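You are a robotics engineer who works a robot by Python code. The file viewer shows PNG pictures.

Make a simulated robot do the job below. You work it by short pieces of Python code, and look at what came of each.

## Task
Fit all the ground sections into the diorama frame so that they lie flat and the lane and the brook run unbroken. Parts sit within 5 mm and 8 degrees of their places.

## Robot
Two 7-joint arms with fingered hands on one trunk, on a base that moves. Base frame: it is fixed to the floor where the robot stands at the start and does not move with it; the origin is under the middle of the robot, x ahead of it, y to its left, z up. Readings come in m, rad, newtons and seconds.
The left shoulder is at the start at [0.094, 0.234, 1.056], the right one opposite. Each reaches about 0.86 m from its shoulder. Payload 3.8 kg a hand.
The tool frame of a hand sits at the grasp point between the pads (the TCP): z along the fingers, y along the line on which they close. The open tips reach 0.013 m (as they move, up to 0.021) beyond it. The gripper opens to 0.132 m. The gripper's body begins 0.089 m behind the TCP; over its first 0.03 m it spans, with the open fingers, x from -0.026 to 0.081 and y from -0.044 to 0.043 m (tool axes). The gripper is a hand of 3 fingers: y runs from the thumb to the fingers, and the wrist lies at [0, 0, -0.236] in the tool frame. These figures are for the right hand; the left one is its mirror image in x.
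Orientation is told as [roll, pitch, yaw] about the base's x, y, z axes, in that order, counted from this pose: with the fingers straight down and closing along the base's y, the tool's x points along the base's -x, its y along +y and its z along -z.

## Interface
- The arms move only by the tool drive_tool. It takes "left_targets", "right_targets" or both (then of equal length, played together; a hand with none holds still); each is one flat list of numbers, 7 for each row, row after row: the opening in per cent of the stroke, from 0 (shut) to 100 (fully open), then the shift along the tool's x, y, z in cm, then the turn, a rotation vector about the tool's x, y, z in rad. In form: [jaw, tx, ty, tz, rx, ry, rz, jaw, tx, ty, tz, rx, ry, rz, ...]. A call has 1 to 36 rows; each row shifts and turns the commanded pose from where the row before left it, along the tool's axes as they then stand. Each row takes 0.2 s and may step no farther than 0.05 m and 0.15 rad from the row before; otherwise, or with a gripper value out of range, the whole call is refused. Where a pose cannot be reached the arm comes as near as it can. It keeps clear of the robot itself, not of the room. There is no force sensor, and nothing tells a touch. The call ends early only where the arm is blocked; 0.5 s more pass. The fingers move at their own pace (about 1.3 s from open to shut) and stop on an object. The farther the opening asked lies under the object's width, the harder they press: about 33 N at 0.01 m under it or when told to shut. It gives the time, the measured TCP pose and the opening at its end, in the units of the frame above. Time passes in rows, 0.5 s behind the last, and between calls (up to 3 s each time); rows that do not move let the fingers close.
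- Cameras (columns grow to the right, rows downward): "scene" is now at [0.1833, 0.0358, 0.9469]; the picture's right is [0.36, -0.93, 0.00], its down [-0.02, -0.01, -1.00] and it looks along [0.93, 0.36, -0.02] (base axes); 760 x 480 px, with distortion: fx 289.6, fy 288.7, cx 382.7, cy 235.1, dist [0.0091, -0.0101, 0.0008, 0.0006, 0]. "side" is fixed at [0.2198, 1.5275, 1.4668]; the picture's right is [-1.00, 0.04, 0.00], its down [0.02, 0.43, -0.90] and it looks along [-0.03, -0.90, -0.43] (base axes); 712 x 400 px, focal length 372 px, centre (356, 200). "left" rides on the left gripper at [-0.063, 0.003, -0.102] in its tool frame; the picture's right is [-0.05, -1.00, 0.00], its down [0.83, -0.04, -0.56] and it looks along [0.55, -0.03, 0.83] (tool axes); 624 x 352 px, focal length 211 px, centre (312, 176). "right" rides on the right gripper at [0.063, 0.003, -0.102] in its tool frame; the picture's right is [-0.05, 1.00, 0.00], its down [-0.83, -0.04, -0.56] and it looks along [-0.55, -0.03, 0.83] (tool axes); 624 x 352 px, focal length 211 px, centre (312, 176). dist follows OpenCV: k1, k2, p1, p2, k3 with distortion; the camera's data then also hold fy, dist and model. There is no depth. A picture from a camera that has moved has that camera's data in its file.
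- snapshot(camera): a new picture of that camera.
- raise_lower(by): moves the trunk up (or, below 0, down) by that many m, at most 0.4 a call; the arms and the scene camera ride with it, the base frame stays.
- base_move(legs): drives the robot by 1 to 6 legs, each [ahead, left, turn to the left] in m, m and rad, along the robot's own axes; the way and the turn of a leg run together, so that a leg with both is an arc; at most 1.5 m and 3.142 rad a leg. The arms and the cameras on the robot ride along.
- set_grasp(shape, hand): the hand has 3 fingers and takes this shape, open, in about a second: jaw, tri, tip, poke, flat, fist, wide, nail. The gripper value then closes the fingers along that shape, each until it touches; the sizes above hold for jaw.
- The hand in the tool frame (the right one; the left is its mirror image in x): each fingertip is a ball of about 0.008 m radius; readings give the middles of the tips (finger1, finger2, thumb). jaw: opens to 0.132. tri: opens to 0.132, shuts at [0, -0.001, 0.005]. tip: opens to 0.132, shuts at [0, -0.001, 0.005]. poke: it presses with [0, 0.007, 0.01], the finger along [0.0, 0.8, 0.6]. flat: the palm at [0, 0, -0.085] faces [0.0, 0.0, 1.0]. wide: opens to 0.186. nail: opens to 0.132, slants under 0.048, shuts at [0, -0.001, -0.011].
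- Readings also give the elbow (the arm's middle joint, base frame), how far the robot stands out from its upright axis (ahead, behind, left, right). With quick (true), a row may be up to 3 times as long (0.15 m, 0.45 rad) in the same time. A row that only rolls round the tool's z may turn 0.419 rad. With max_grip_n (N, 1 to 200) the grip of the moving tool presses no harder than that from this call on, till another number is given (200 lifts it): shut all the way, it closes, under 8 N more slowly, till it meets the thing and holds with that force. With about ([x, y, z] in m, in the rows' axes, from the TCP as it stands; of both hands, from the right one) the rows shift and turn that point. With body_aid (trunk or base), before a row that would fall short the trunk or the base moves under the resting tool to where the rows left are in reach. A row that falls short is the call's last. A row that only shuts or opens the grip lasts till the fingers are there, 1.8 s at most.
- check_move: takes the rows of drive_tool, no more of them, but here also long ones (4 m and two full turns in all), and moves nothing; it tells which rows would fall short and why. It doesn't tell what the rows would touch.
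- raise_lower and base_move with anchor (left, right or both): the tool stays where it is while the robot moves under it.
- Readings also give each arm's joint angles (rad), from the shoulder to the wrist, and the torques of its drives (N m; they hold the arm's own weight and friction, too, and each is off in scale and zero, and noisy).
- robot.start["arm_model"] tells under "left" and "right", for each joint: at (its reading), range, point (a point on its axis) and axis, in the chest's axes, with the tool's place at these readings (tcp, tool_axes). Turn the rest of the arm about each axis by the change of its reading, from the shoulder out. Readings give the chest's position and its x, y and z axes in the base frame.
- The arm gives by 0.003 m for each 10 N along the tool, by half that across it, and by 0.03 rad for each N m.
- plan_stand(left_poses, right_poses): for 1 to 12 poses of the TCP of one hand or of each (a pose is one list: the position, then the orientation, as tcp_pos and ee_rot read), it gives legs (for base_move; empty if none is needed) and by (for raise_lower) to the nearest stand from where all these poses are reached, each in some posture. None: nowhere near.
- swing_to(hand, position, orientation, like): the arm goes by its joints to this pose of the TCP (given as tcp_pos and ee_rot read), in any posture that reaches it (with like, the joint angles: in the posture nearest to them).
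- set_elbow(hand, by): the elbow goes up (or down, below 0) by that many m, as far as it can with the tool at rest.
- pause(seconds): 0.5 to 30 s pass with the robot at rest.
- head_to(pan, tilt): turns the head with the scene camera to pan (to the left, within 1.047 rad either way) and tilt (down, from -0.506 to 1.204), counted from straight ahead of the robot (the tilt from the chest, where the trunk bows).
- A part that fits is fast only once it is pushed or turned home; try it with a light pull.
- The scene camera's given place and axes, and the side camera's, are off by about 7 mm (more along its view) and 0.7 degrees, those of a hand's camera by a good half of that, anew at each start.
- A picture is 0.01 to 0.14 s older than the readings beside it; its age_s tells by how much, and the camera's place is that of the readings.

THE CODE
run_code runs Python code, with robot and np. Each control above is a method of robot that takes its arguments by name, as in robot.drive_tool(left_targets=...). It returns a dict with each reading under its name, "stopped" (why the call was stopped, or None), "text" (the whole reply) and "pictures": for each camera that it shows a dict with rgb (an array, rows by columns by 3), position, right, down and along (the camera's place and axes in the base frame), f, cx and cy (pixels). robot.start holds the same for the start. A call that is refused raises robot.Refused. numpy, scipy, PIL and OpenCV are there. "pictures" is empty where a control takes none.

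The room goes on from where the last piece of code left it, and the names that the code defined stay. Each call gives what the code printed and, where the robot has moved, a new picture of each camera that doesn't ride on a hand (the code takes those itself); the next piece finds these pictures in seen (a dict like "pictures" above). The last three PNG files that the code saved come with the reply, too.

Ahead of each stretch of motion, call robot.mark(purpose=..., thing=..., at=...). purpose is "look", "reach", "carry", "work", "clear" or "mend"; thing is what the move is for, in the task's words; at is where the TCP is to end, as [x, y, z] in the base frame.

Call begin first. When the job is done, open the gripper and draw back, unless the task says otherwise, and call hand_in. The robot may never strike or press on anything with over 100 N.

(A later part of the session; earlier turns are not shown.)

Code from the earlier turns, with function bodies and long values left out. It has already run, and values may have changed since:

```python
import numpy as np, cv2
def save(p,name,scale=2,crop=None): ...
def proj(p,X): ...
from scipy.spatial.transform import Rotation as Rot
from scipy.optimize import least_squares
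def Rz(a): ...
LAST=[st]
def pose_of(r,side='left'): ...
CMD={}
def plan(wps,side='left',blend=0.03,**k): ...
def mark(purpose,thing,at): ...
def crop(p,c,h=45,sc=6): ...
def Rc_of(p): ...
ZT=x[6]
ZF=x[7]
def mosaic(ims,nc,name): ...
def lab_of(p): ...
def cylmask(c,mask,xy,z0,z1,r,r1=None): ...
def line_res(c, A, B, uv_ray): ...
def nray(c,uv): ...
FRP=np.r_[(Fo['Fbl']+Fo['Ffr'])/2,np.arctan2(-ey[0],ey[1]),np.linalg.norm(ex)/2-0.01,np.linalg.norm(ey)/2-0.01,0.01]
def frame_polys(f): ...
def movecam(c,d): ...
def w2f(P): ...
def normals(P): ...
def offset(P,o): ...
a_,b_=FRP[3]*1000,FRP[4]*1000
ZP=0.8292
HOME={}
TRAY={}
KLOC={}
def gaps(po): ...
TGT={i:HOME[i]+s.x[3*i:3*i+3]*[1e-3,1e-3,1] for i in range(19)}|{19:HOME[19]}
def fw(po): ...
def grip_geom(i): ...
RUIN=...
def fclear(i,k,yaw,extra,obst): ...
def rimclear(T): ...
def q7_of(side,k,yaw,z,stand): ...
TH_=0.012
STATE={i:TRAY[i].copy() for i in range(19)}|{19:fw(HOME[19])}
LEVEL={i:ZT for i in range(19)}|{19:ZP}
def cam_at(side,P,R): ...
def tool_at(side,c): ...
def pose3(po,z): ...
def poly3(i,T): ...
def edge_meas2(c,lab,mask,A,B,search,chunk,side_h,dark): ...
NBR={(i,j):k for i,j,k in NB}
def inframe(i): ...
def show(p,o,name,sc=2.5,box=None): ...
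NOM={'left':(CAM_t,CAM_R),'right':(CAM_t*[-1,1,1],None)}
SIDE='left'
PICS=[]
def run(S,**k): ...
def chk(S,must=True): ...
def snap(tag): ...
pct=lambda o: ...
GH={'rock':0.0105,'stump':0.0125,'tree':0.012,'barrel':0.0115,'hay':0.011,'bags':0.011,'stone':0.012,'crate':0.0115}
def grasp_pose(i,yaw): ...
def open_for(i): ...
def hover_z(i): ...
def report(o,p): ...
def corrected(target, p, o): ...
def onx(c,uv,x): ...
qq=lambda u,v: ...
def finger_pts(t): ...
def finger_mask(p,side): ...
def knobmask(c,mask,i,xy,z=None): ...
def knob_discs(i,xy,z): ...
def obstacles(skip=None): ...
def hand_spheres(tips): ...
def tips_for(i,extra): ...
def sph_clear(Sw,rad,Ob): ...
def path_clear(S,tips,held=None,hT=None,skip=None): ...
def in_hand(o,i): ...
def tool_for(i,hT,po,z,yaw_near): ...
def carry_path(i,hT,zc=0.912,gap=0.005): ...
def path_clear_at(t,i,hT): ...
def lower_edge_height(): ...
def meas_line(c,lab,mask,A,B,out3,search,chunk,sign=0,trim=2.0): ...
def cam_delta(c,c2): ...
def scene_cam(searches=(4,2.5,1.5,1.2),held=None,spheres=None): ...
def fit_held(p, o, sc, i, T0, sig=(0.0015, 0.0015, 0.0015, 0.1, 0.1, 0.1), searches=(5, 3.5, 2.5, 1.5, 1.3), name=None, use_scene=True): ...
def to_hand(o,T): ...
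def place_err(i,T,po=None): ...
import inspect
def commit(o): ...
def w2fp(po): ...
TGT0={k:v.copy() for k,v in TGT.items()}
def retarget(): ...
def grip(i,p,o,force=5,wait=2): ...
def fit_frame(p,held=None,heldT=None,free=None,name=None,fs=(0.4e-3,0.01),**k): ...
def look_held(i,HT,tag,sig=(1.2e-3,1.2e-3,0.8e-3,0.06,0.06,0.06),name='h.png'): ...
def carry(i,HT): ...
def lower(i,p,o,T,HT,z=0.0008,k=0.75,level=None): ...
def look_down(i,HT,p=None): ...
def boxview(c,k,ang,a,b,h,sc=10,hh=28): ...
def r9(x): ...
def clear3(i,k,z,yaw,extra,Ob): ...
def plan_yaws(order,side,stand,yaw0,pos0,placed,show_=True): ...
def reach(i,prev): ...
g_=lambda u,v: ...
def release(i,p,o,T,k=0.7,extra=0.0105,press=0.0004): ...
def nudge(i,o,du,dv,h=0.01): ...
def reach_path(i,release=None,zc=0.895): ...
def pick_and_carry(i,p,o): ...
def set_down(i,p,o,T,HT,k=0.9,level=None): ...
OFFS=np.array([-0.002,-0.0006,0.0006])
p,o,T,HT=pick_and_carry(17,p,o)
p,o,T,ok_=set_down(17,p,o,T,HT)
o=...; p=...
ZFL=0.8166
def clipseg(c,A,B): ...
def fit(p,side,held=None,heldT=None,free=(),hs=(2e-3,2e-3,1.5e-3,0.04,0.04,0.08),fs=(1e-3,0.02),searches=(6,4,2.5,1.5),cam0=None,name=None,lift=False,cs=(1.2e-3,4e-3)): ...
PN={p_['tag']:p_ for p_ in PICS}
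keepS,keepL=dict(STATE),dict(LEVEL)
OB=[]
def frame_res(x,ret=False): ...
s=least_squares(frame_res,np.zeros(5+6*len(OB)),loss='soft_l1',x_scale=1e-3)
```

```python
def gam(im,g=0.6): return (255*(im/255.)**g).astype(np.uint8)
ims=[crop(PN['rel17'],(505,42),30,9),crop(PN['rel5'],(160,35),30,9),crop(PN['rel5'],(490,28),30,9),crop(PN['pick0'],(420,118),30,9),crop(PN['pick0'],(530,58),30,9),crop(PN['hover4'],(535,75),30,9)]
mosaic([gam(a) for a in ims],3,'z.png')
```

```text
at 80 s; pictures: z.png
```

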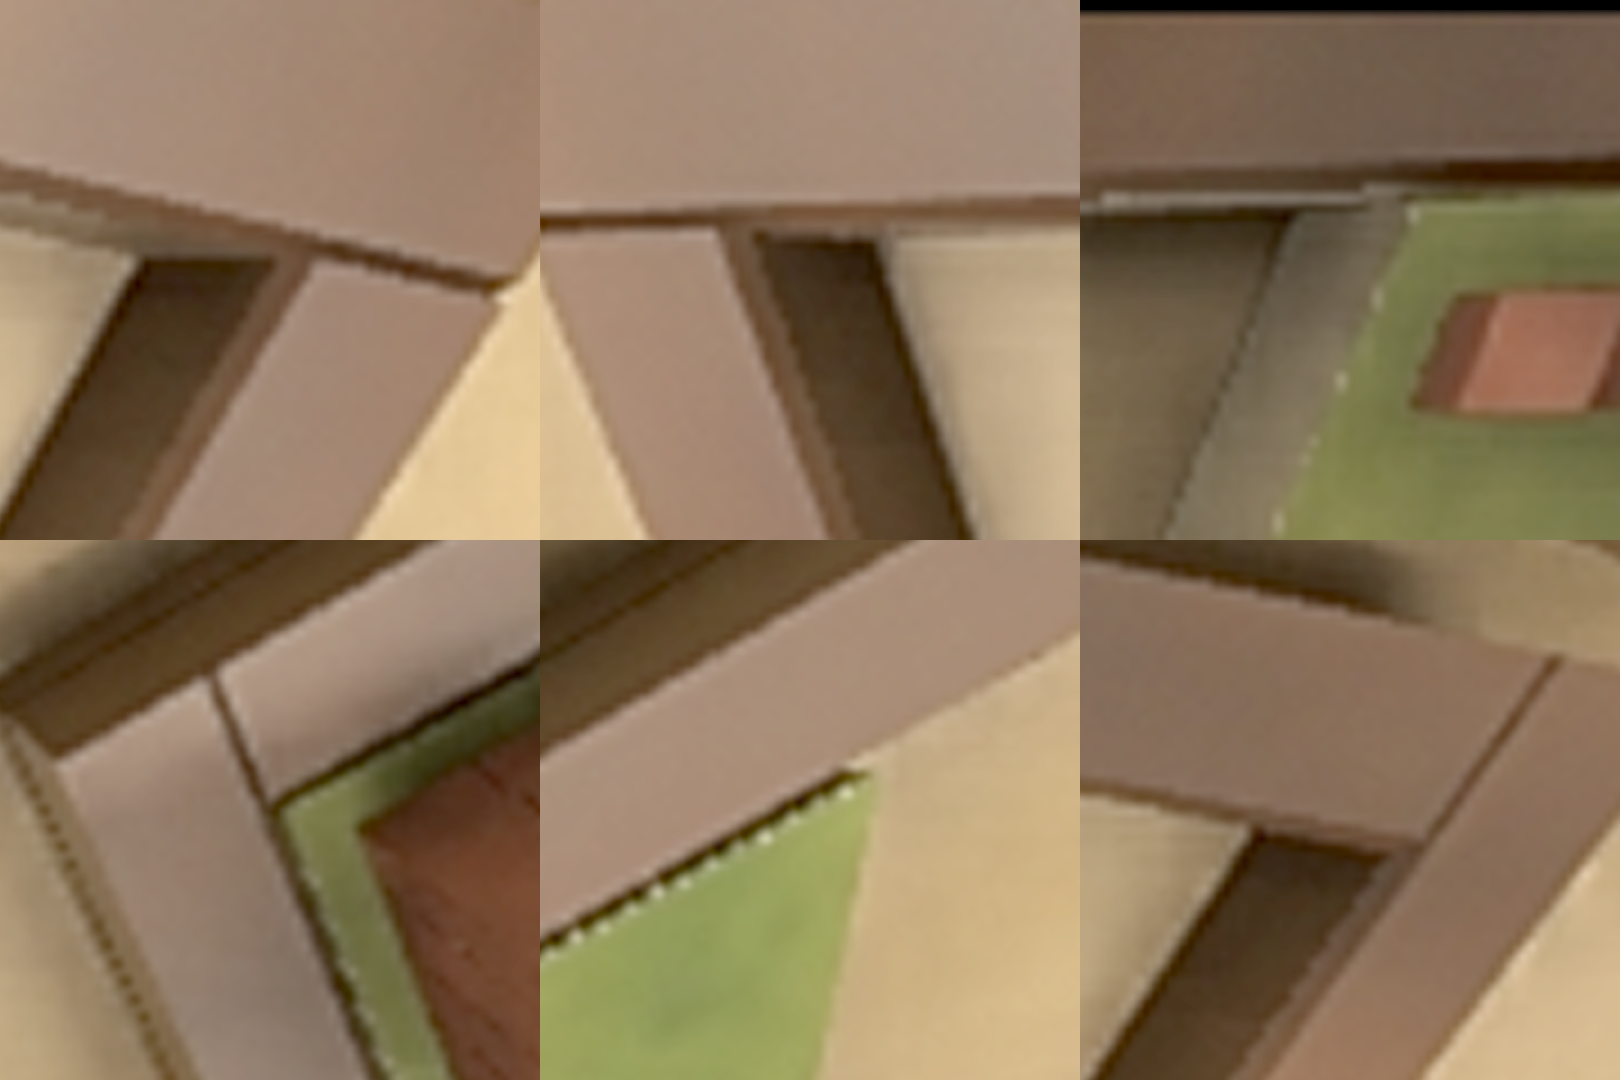

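```python
src=inspect.getsource if False else None
ZFL=0.8181; INS=0.0013; TH_=0.0112
_fp=frame_polys
def fit(p,side,held=None,heldT=None,free=(),hs=(2e-3,2e-3,1.5e-3,0.04,0.04,0.08),fs=(1e-3,0.02),searches=(6,4,2.5,1.5),cam0=None,name=None,lift=False,cs=(1.2e-3,4e-3)):
    lab=lab_of(p); fm=finger_mask(p,side); c0=cam0 or cam_at(side,*p.get('guess',p['tool'])); free=[i for i in free if i!=held]
    stat=[i for i in STATE if i!=held and np.linalg.norm(STATE[i][:2]-c0['position'][:2])<0.36]
    nf=6 if lift else 3; x=np.zeros(12+nf*len(free)); fo,fi=frame_polys(FRP); fb=frame_polys(FRP-np.r_[0,0,0,INS,INS,0])[1]
    sig=np.r_[[cs[0]]*3,[cs[1]]*3,hs,np.tile([fs[0],fs[0],fs[1]]+([2e-3,.05,.05] if lift else []),len(free))]
    FV={'fo':np.c_[fo,np.full(4,ZF)],'fi':np.c_[fi,np.full(4,ZF)],'fb':np.c_[fb,np.full(4,ZFL)]}
    T0s={i:pose3(STATE[i],LEVEL[i]) for i in stat}; V0s={i:poly3(i,T) for i,T in T0s.items()}
    def build(x):
        c=movecam(c0,x[:6]); Ts=dict(T0s); Vs=dict(V0s)
        for k,i in enumerate(free):
            d=x[12+nf*k:12+nf*k+nf]; T=pose3(STATE[i]+d[:3],LEVEL[i])
            Ts[i]=(T[0]+[0,0,d[3]],Rot.from_rotvec([d[4],d[5],0]).as_matrix()@T[1]) if lift else T; Vs[i]=poly3(i,Ts[i])
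        hT=None
        if held is not None:
            P,R=tool_at(side,c); hT=(heldT[0]+x[6:9],Rot.from_rotvec(x[9:12]).as_matrix()@heldT[1]); Ts[held]=(P+R@hT[0],R@hT[1]); Vs[held]=poly3(held,Ts[held])
        return c,Ts,Vs|FV,hT
    def hull(m,c,X):
        if ((X-c['position'])@c['along']).min()>0.02: cv2.fillConvexPoly(m,cv2.convexHull(np.round(np.clip(proj(c,X),-5000,5000)).astype(np.int32)),1)
    for s_ in searches:
        c,Ts,Vs,hT=build(x); m=fm.copy()
        for i,T in Ts.items():
            if i<19: knobmask(c,m,i,(T[0]+T[1]@np.r_[KLOC[i],0])[:2],T[0][2])
        for q,h in RUIN: cylmask(c,m,q,ZP,ZP+h,0.0075)
        ms=m.copy(); low=False
        if held is not None:
            zh=Ts[held][0][2]; low=abs(zh-ZP)<0.0025 and np.abs(w2f(Ts[held][0][:2])/FRP[3:5]).max()<1
            bot=Vs[held].copy(); bot[:,2]=np.maximum(bot[:,2]-TH_,ZP if zh>ZP-0.002 else 0)
            if not low: hull(ms,c,np.r_[Vs[held],bot])
        mb=ms.copy()
        for i in Ts:
            if (i==held and low) or (i!=held and inframe(i)): V=np.c_[offset(Vs[i][:,:2],0.003),Vs[i][:,2]]; hull(mb,c,np.r_[V,V-[0,0,TH_]])
        keys=[];Wt=[];UV=[]
        inf_=lambda k:(k<0) or (k==held and low) or (k!=held and k in STATE and inframe(k))
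        for i,V in Vs.items():
            n2=normals(V[:,:2])
            for j in range(len(V)):
                A,B=V[j],V[(j+1)%len(V)]
                if isinstance(i,str):
                    sg_=clipseg(c,A,B)
                    if sg_ is None: continue
                    A,B=sg_; n3=np.r_[n2[j],0]; slope=((c['position']-A)@n3)/(c['position'][2]-A[2])
                    if i=='fb':
                        if slope<0.06: continue
                        ml=meas_line(c,lab,mb,A,B,n3,s_,16,1); wt=0.8
                    elif i=='fi':
                        if slope>0.05: ml=meas_line(c,lab,ms,A,B,n3,s_,16,-1); wt=0.45
                        elif slope<-0.45: ml=meas_line(c,lab,mb,A,B,n3,s_,16,1); wt=0.8
                        else: continue
                    elif slope>0.15: ml=meas_line(c,lab,ms,A,B,n3,s_,16,-1); wt=0.6
                    elif slope>-0.02: continue
                    else: ml=meas_line(c,lab,ms,A,B,n3,s_,16,1); wt=1
                    ml=[(uv,w*wt) for uv,w in ml]
                else:
                    dark=((i==held and low) or (i!=held and inframe(i))) and inf_(NBR[i,j])
                    ml=edge_meas2(c,lab,m if i==held else ms,A,B,s_,9,0.012,dark)
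                    if dark and NBR[i,j]<0: ml=[(uv,w*0.6) for uv,w in ml]
                for uv,w in ml: keys.append((i,j)); UV.append(uv); Wt.append(w)
        UV=np.array(UV); NR=nray(c,UV); Wt=np.array(Wt)
        ks=list(Vs); off=dict(zip(ks,np.r_[0,np.cumsum([len(Vs[k]) for k in ks])])); ia=np.array([off[i]+j for i,j in keys]); ib=np.array([off[i]+(j+1)%len(Vs[i]) for i,j in keys])
        def res(x):
            c,_,Vs,_=build(x); V=np.concatenate([Vs[k] for k in ks]); return np.r_[line_res(c,V[ia],V[ib],NR)*Wt/0.25,x/sig]
        r0=res(x); J=np.stack([(res(x+1e-6*np.eye(len(x))[k])-r0)/1e-6 for k in range(len(x))],1); nm=len(Wt); dx=np.zeros(len(x))
        for sc_ in(max(1.5,2*s_),)*2+(max(1.5,s_),)*2+(1.5,)*4:
            r=r0+J@dx; w=np.ones(len(r)); w[:nm]=1/(1+(r[:nm]/sc_)**2); Hh=J.T@(J*w[:,None]); dx=-np.linalg.solve(Hh,J.T@(w*r0))
        x=x+dx
    r=res(x)[:nm]; c,Ts,Vs,hT=build(x); sd_=np.sqrt(np.diag(np.linalg.inv(Hh))); P,R=tool_at(side,c)
    st_={i:(int(sum(k[0]==i for k in keys)),float(np.round(np.median(np.abs(r[[k[0]==i for k in keys]])),2))) for i in Vs if any(k[0]==i for k in keys)}
    out=dict(cam=c,P=P,R=R,Ts=Ts,hT=hT,x=x,sd=sd_,stats=st_,med=float(np.median(np.abs(r))),free=free,nf=nf,Vs=Vs,mask=m,UV=UV,r=r,keys=keys,Wt=Wt,NR=NR); p['fit']=out
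    if name: show(p,out,name)
    return out
WC=np.array([a_,a_,b_,b_])-INS*1e3
def dev(j,po=None): return ((w2fp(STATE[j] if po is None else po)-HOME[j])*[1e3,1e3,57.3]).round(1).tolist()
keepS,keepL=dict(STATE),dict(LEVEL); OB=[]
for tag,pl in(('rel4',[4]),('rel2',[4,2]),('rel5',[4,2,5]),('pick16',[4,2,5]),('rel16',[4,2,5,16]),('rel17',[4,2,5,16,17]),('pick0',[4,2,5,16,17])):
    for j in(4,2,5,16,17): LEVEL[j]=ZP if j in pl else ZT; STATE[j]=keepS[j] if j in pl else TRAY[j]
    oo=fit_frame(PN[tag],free=pl+[19],fs=(1.5e-3,0.03)); OB.append((PN[tag],oo)); report(oo,PN[tag])
    print('   ',{j:dev(j,STATE[j]+oo['x'][12+3*k:15+3*k]) for k,j in enumerate(oo['free']) if j in oo['stats']})
STATE.update(keepS);LEVEL.update(keepL)
```

```text
fit med 0.25 vision-read [-1.   0.4 -0.1] vision-cmd [-2.3 -0.9  0.4] [-1.  0.  1.] {4: (15, 0.28), 19: (22, 0.26), 'fo': (34, 0.17), 'fi': (29, 0.27), 'fb': (26, 0.24)}
    {4: [-0.7, -0.2, -0.4], 19: [-0.1, 0.3, 0.2]}
fit med 0.30 vision-read [-1.7 -0.3 -0.6] vision-cmd [-2.2 -1.1  0.2] [-3.  6. -1.] {4: (35, 0.34), 19: (11, 0.2), 2: (13, 0.17), 'fo': (34, 0.36), 'fi': (31, 0.2), 'fb': (27, 0.58)}
    {4: [-0.7, -0.2, -0.1], 2: [0.4, 0.4, 0.7], 19: [0.4, 0.1, -0.2]}
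fit med 0.33 vision-read [-0.9  0.1 -0.4] vision-cmd [-1.7 -0.6  0.1] [-3.  6.  2.] {4: (8, 0.56), 19: (22, 0.41), 2: (14, 0.63), 5: (19, 0.32), 'fo': (29, 0.21), 'fi': (24, 0.26), 'fb': (24, 0.32)}
    {4: [-0.4, -0.9, -1.2], 2: [0.6, -0.4, 1.8], 5: [0.9, -0.5, 1.9], 19: [0.1, -0.3, -0.0]}
fit med 0.32 vision-read [-1.1  1.7  0.5] vision-cmd [-3.2 -0.4  0.5] [ 0.  4. -1.] {4: (13, 0.47), 2: (5, 0.46), 5: (16, 0.33), 'fo': (21, 0.35), 'fi': (26, 0.26), 'fb': (10, 0.13)}
    {4: [0.0, -0.5, -0.2], 2: [0.5, 0.4, 1.7], 5: [0.6, -0.1, 1.9]}
fit med 0.28 vision-read [-0.6  0.2 -0. ] vision-cmd [-1.8 -1.   0.6] [0. 6. 0.] {4: (30, 0.34), 2: (23, 0.19), 5: (15, 0.18), 16: (15, 0.39), 'fo': (40, 0.16), 'fi': (41, 0.34), 'fb': (38, 0.21)}
    {4: [-0.4, -0.3, -0.2], 2: [0.5, 0.2, 1.5], 5: [0.2, 0.1, 1.4], 16: [-0.7, -1.3, 0.2]}
fit med 0.28 vision-read [-2.2  0.9 -0.4] vision-cmd [-1.9  0.1  0.7] [-1.  4. -1.] {2: (3, 0.14), 5: (10, 0.33), 16: (10, 0.21), 17: (16, 0.61), 'fo': (37, 0.21), 'fi': (39, 0.14), 'fb': (44, 0.46)}
    {2: [0.7, 0.3, 1.0], 5: [0.6, 0.5, 1.8], 16: [-0.2, -0.9, 0.8], 17: [0.3, -0.6, -0.6]}
fit med 0.24 vision-read [-2.5 -0.9 -1. ] vision-cmd [-3.3 -0.8 -0.4] [3. 7. 0.] {4: (6, 0.3), 19: (16, 0.29), 2: (22, 0.14), 5: (18, 0.31), 16: (6, 0.18), 'fo': (29, 0.25), 'fi': (14, 0.18), 'fb': (10, 0.39)}
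    {4: [-0.4, -0.3, 0.2], 2: [0.4, 0.2, 1.3], 5: [0.3, -0.1, 2.4], 16: [-0.6, -1.2, 1.1], 19: [-0.2, 0.1, 0.7]}
at 80 s; pictures: none, as the robot has not moved
```

```python
for j,d in{4:(-0.45,-0.3,-0.1),2:(0.5,0.2,1.4),5:(0.4,0.05,1.8),16:(-0.5,-1.1,0.6),17:(0.15,-0.75,-0.6),19:(0,0,0)}.items(): STATE[j]=fw(HOME[j]+np.array(d)/[1e3,1e3,57.3])
TGT0={k:v.copy() for k,v in HOME.items()}
def retarget(n=5):
    fixed={k:w2fp(STATE[k]) for k in STATE if inframe(k)}; rest=[k for k in range(19) if k not in fixed]
    mk=lambda x:{k:TGT0[k]+x[3*n:3*n+3]*[1e-3,1e-3,1] for n,k in enumerate(rest)}|fixed
    if rest:
        s=least_squares(lambda x:np.r_[np.exp(-gaps(mk(x))[0].ravel()*1.5),x*np.tile([.1,.1,6],len(rest))],np.zeros(3*len(rest)),x_scale=np.tile([1,1,.03],len(rest)),max_nfev=8); po=mk(s.x)
    else: po=fixed
    TGT.update(po); g,info=gaps(po); k=[a for a in np.argsort(g.min(1)) if any(b in rest for b in info[a]) or not rest][:n]; print('tightest seams',[(info[a],g[a].round(1).tolist()) for a in k])
retarget(14)
print({j:((TGT[j]-HOME[j])*[1e3,1e3,57.3]).round(1).tolist() for j in range(19)})
p=PN['pick0']; o=fit(p,SIDE,free=[0]); report(o,p); commit(o)
```

```text
tightest seams [((2, 11), [-0.1, 0.4]), ((7, 17), [-0.1, 0.3]), ((11, -1), [-0.0, 0.3]), ((0, 16), [0.3, 0.0]), ((0, -2), [0.0, 0.3]), ((10, -2), [0.1, 0.0]), ((5, 6), [0.1, 1.0]), ((3, -4), [0.1, 0.1]), ((6, -3), [0.1, 0.4]), ((10, 16), [0.2, 0.1]), ((3, 17), [0.1, 0.3]), ((2, 13), [0.1, 0.9]), ((13, -3), [0.1, 0.3]), ((7, -4), [0.2, 0.1])]
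{0: [-0.1, -0.5, 0.3], 1: [0.4, -0.2, 0.0], 2: [0.5, 0.2, 1.4], 3: [0.2, -0.3, -0.1], 4: [-0.4, -0.3, -0.1], 5: [0.4, 0.0, 1.8], 6: [0.3, 0.2, 0.3], 7: [0.1, -0.3, -0.0], 8: [0.2, -0.3, 0.3], 9: [0.0, -0.2, -0.3], 10: [-0.2, -0.8, -0.0], 11: [0.1, 0.0, 0.7], 12: [0.3, -0.1, 0.2], 13: [0.3, 0.2, 0.2], 14: [-0.1, -0.1, -0.0], 15: [0.0, -0.1, -0.0], 16: [-0.5, -1.1, 0.6], 17: [0.1, -0.7, -0.6], 18: [-0.3, -0.2, 0.1]}
fit med 0.48 vision-read [-2.3 -1.  -1.1] vision-cmd [-3.  -1.  -0.4] [ 3.  8. -1.] {4: (6, 0.64), 19: (16, 0.55), 2: (22, 0.55), 5: (18, 0.49), 16: (7, 0.37), 0: (20, 0.53), 3: (12, 1.09), 7: (7, 0.33), 'fo': (24, 0.5), 'fi': (14, 0.09), 'fb': (10, 0.18)}
at 80 s; pictures: none, as the robot has not moved
```

```python
nudge(0,o,0,4)
p,o,T,HT=pick_and_carry(0,p,o)
```

```text
handle shift [-0.3  0.1]
t 82.1 stopped None tcp [0.9354, 0.3624, 0.8362] [0.0, -0.005, -0.231] err mm [-2.1 -0.1 -0. ] rot [ 0.002  0.003 -0.001] open 0.0076 q [1.518, 1.585, -1.011, 1.182, -1.457, 1.545, -1.442]
[[-0.012, 0.0099, 0.0048], [0.0118, 0.0141, 0.0047], [-0.0003, -0.0116, 0.0045]]
fit med 0.47 vision-read [-1.  -1.7 -0.4] vision-cmd [-2.7 -1.5 -0.6] [ 4.  5. -3.] {19: (18, 0.49), 2: (13, 0.68), 5: (17, 0.91), 0: (12, 0.92), 3: (13, 0.5), 7: (5, 0.45), 'fo': (28, 0.23), 'fi': (10, 0.1), 'fb': (7, 0.32)}
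moved [ -0.3  -0.  -27.6] handle in tool [ 0.7  2.8 14.3]
carry rows 13 z 0.912 clear 17.7 12.1
t 85.1 stopped None tcp [0.8371, 0.1087, 0.8595] [-0.002, -0.002, -1.464] err mm [-0.1  0.3  0.4] rot [0.001 0.003 0.001] open 0.0063 q [1.717, 1.326, -0.998, 1.717, -1.517, 1.679, -1.866]
[[-0.012, 0.0099, 0.0048], [0.0116, 0.0128, 0.0053], [-0.0003, -0.0116, 0.0045]]
fit med 0.23 vision-read [-1.8  0.4  0.5] vision-cmd [-1.3 -0.3  0.5] [3. 4. 0.] {4: (11, 0.1), 5: (7, 0.73), 16: (7, 0.28), 17: (32, 0.44), 0: (13, 0.33), 'fo': (21, 0.16), 'fi': (12, 0.14), 'fb': (21, 0.15)}
held d [ -0.   -0.2   0.5 -43.4   3.2 -11.1   0.    0.1   0. ] sd [ 0.1  0.1  0.4  6.7 15.2  5.3] n [23, 5] med [0.32, 0.81] tilt deg [0.4 2.3]
err mm [ 0.32 -0.66] yaw -0.6 deg z 16.6 tilt [0.4 2.3]
at 85 s; pictures: scene, side, f.png, h.png
```

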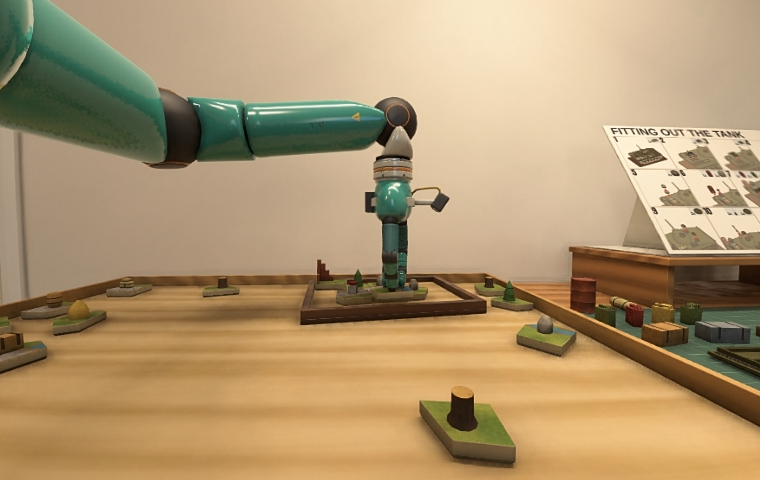

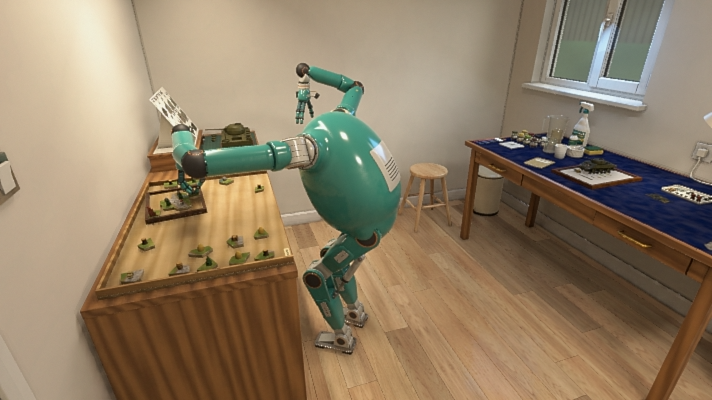

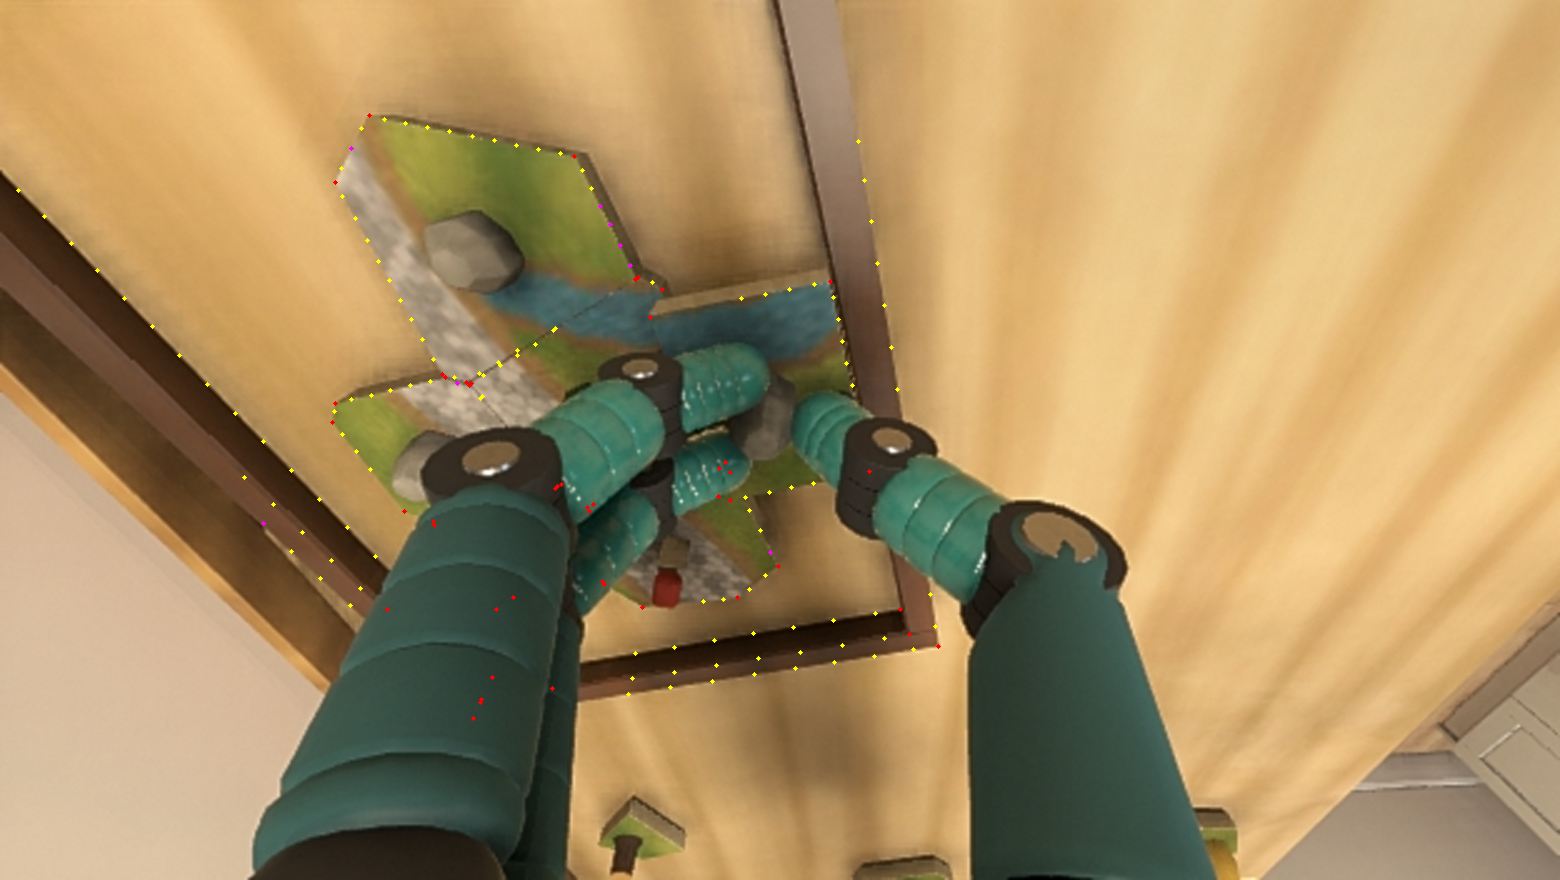

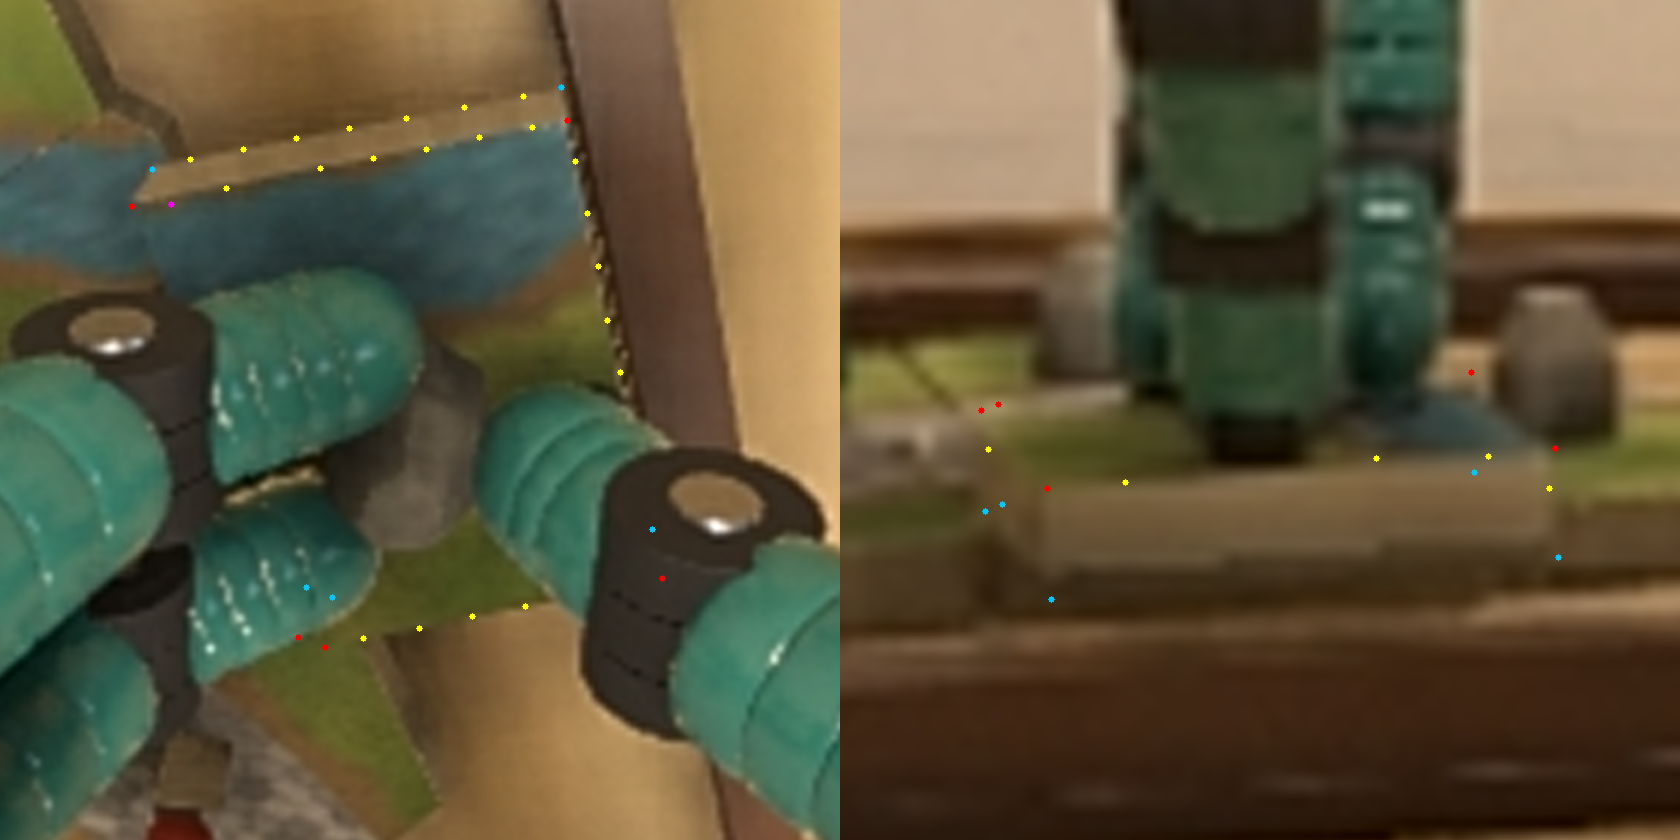

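```python
def lower(i,p,o,T,HT,z=0.0006,k=0.85,level=None,bias=(0,0)):
    commit(o); retarget()
    tl=np.degrees(np.linalg.norm(T[1][:2,2])); level=(tl>1.5) if level is None else level
    if not level:
        yaw=np.arctan2(T[1][1,0],T[1][0,0]); mid=T[0]-0.005*T[1][:,2]; HT=to_hand(o,(mid+[0,0,0.005],Rz(yaw)))
    t=corrected(tool_for(i,HT,fw(TGT[i]+np.r_[bias,0]*1e-3),ZP+z,CMD[SIDE][5]),p,o); t[:2]+=(1-k)*((o['P']-p['cmd'][:3])-OFFS)[:2]
    t1=t.copy(); t1[2]=t[2]+0.0132-z
    S=plan([np.r_[t1,0],np.r_[t,0]],side=SIDE,blend=0.001,vmax=0.0042,wmax=0.05,v0=0.8,v1=0.6,acc=0.5)
    mark('carry','ground section',t); r=run(S); print(r[SIDE+'_fingertips'])
def snap(tag):
    p=dict(robot.snapshot(camera=SIDE)['pictures'][SIDE]); p['tag']=tag; p['read']=LAST[0]; p['cmd']=CMD[SIDE].copy(); p['side']=SIDE
    t,Rm=NOM[SIDE]; P,R=pose_of(LAST[0],SIDE); R=Rot.from_matrix([R,Rc_of(p)@Rm.T]).mean().as_matrix(); p['tool']=((P+p['position']-R@t)/2,R)
    p['guess']=((p['tool'][0]+VOFFS+CMD[SIDE][:3]+OFFS)/2,R); p['state']=({k:v.copy() for k,v in STATE.items()},dict(LEVEL))
    PICS.append(p); return p
VOFFS=np.array([-0.0012,0.0,0.0])
lower(0,p,o,T,HT,bias=(-0.2,0))
p,o,T=look_down(0,HT); save(robot.snapshot(camera='scene')['pictures']['scene'],'a.png',7,(290,240,490,340))
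```

```text
tightest seams [((0, -2), [-0.1, 0.2]), ((0, 16), [0.2, -0.1]), ((2, 11), [-0.1, 0.4]), ((7, 17), [-0.1, 0.2]), ((10, -2), [-0.0, -0.0])]
t 86.4 stopped None tcp [0.8369, 0.1092, 0.8433] [0.009, 0.031, -1.451] err mm [0.5 1.2 0.2] rot [-0.006  0.003  0.002] open 0.0063 q [1.705, 1.306, -1.021, 1.726, -1.555, 1.677, -1.831]
[[-0.012, 0.0099, 0.0048], [0.0116, 0.0128, 0.0053], [-0.0003, -0.0116, 0.0045]]
fit med 0.22 vision-read [-1.4  0.1  0.3] vision-cmd [-1.8 -0.1  1. ] [-3.  4.  3.] {4: (11, 0.27), 5: (8, 0.21), 16: (6, 0.42), 17: (37, 0.48), 0: (12, 0.13), 'fo': (20, 0.18), 'fi': (14, 0.13), 'fb': (19, 0.18)}
in hand [ 0.   0.1 -0.  -1.4  0.8 -9. ] err mm [-0.45  0.26] yaw 0.7 deg z 1.2 tilt [-0.1  0.3] others {16: [-0.3, -0.1, 2.1]}
at 86 s; pictures: scene, side, f.png, a.png
```

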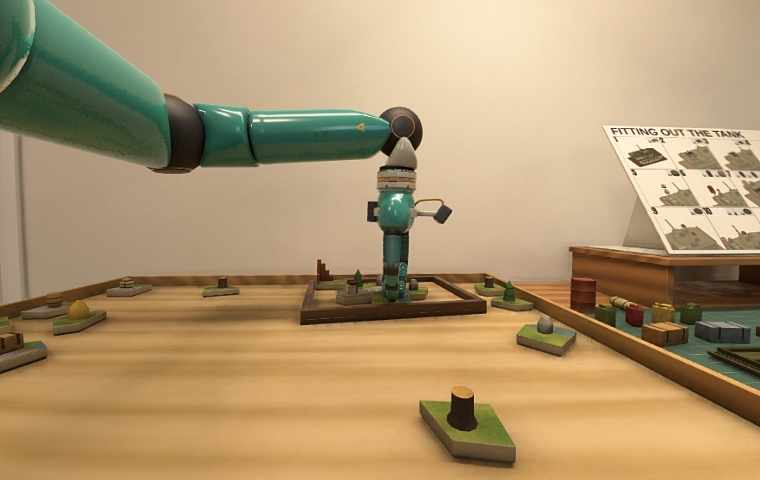

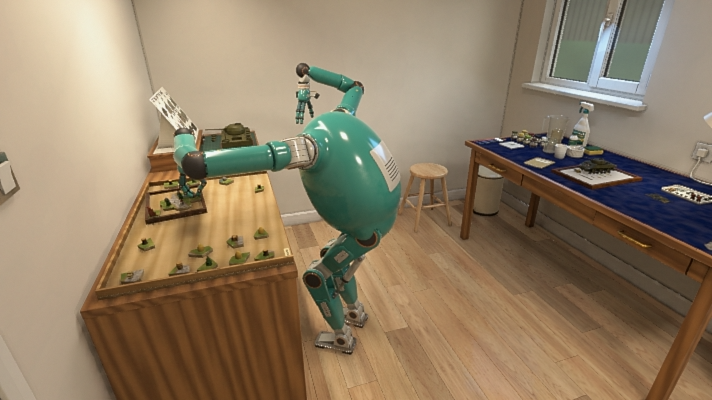

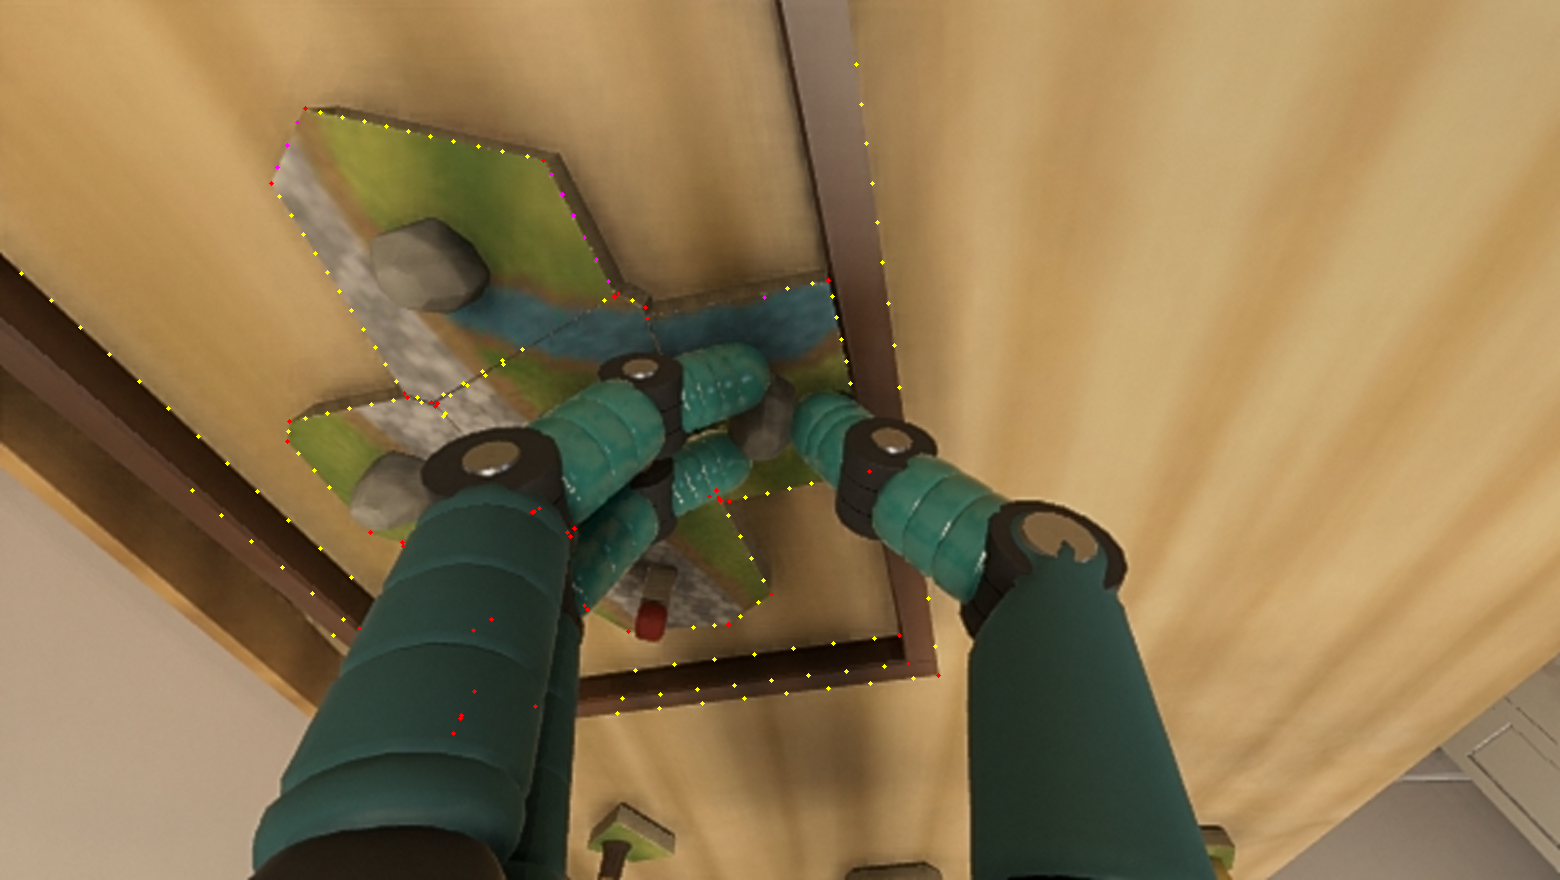

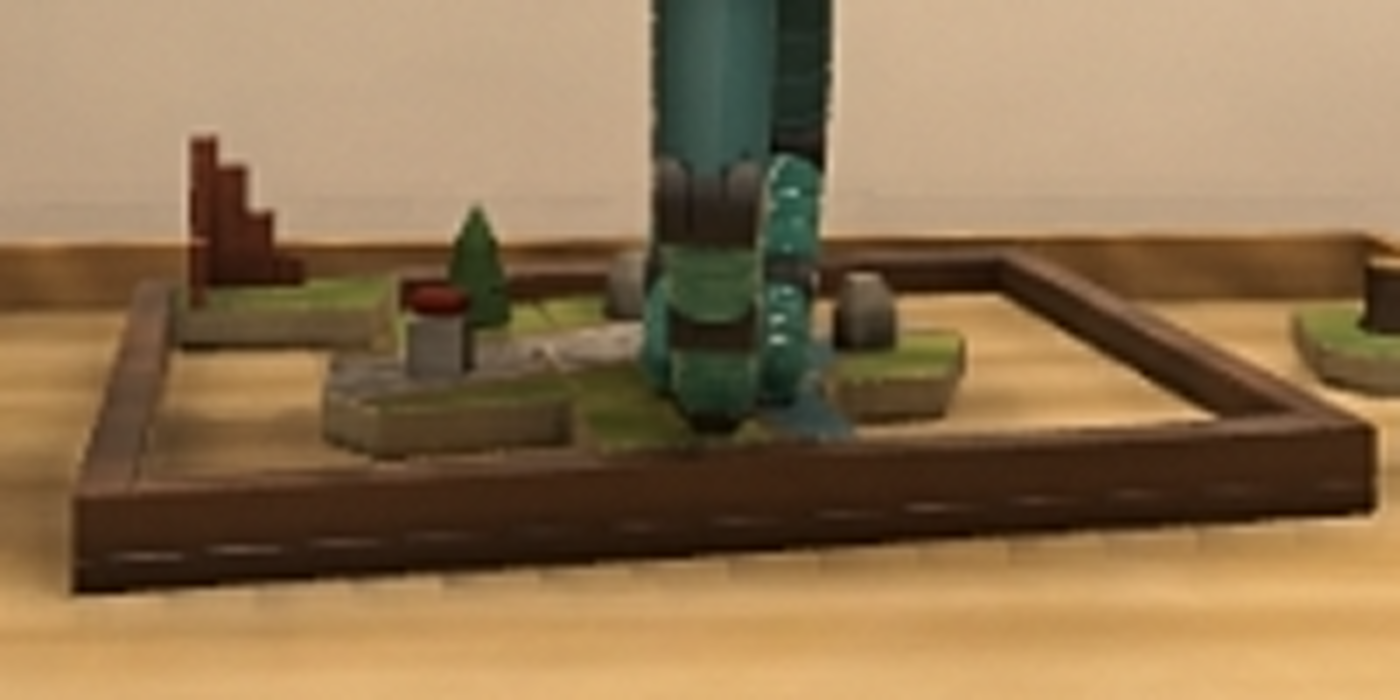

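```python
p,o=release(0,p,o,T,k=0.5)
i=6; p,o=reach(6,0)
```

```text
t 87.8 stopped None tcp [0.8362, 0.1087, 0.8426] [0.008, 0.033, -1.458] err mm [-0.4  0.7  1.1] rot [-0.004  0.005  0.001] open 0.0173 q [1.703, 1.304, -1.021, 1.726, -1.557, 1.676, -1.84]
[[-0.0124, 0.0159, 0.0044], [0.0124, 0.0171, 0.0056], [0.0, -0.0169, 0.0034]]
fit med 0.23 vision-read [-1.9 -0.6 -0.1] vision-cmd [-2.2 -0.3  1.3] [-3.  4.  1.] {4: (10, 0.16), 5: (9, 0.3), 16: (5, 0.2), 17: (36, 0.48), 0: (13, 0.37), 'fo': (20, 0.15), 'fi': (14, 0.14), 'fb': (20, 0.16)}
rest err mm [-0.65  0.84] yaw 1.4 deg z 0.0 tilt [0. 0.]
tightest seams [((10, 16), [-0.1, -0.1]), ((2, 11), [-0.1, 0.4]), ((10, -2), [-0.1, -0.1]), ((7, 17), [-0.1, 0.2]), ((5, 6), [-0.0, 0.9])]
reach rows 15 z 0.895 clear 9.5
t 91.3 stopped None tcp [0.71, 0.6018, 0.8615] [-0.001, 0.002, 0.195] err mm [ 0.   0.4 -0.2] rot [-0.001  0.002  0.001] open 0.0279 q [1.419, 2.381, -1.583, 1.538, -0.948, 1.166, -1.63]
fit med 0.47 vision-read [-0.1 -2.2 -0.8] vision-cmd [-0.3 -1.2 -1.3] [-3.  4.  2.] {6: (19, 0.67), 7: (7, 0.17), 8: (17, 0.5), 9: (5, 0.23), 10: (9, 0.95), 12: (5, 1.0)}
section off by [-0.1  0.1 -7.3]
at 91 s; pictures: scene, side, r.png, f.png, k.png
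```

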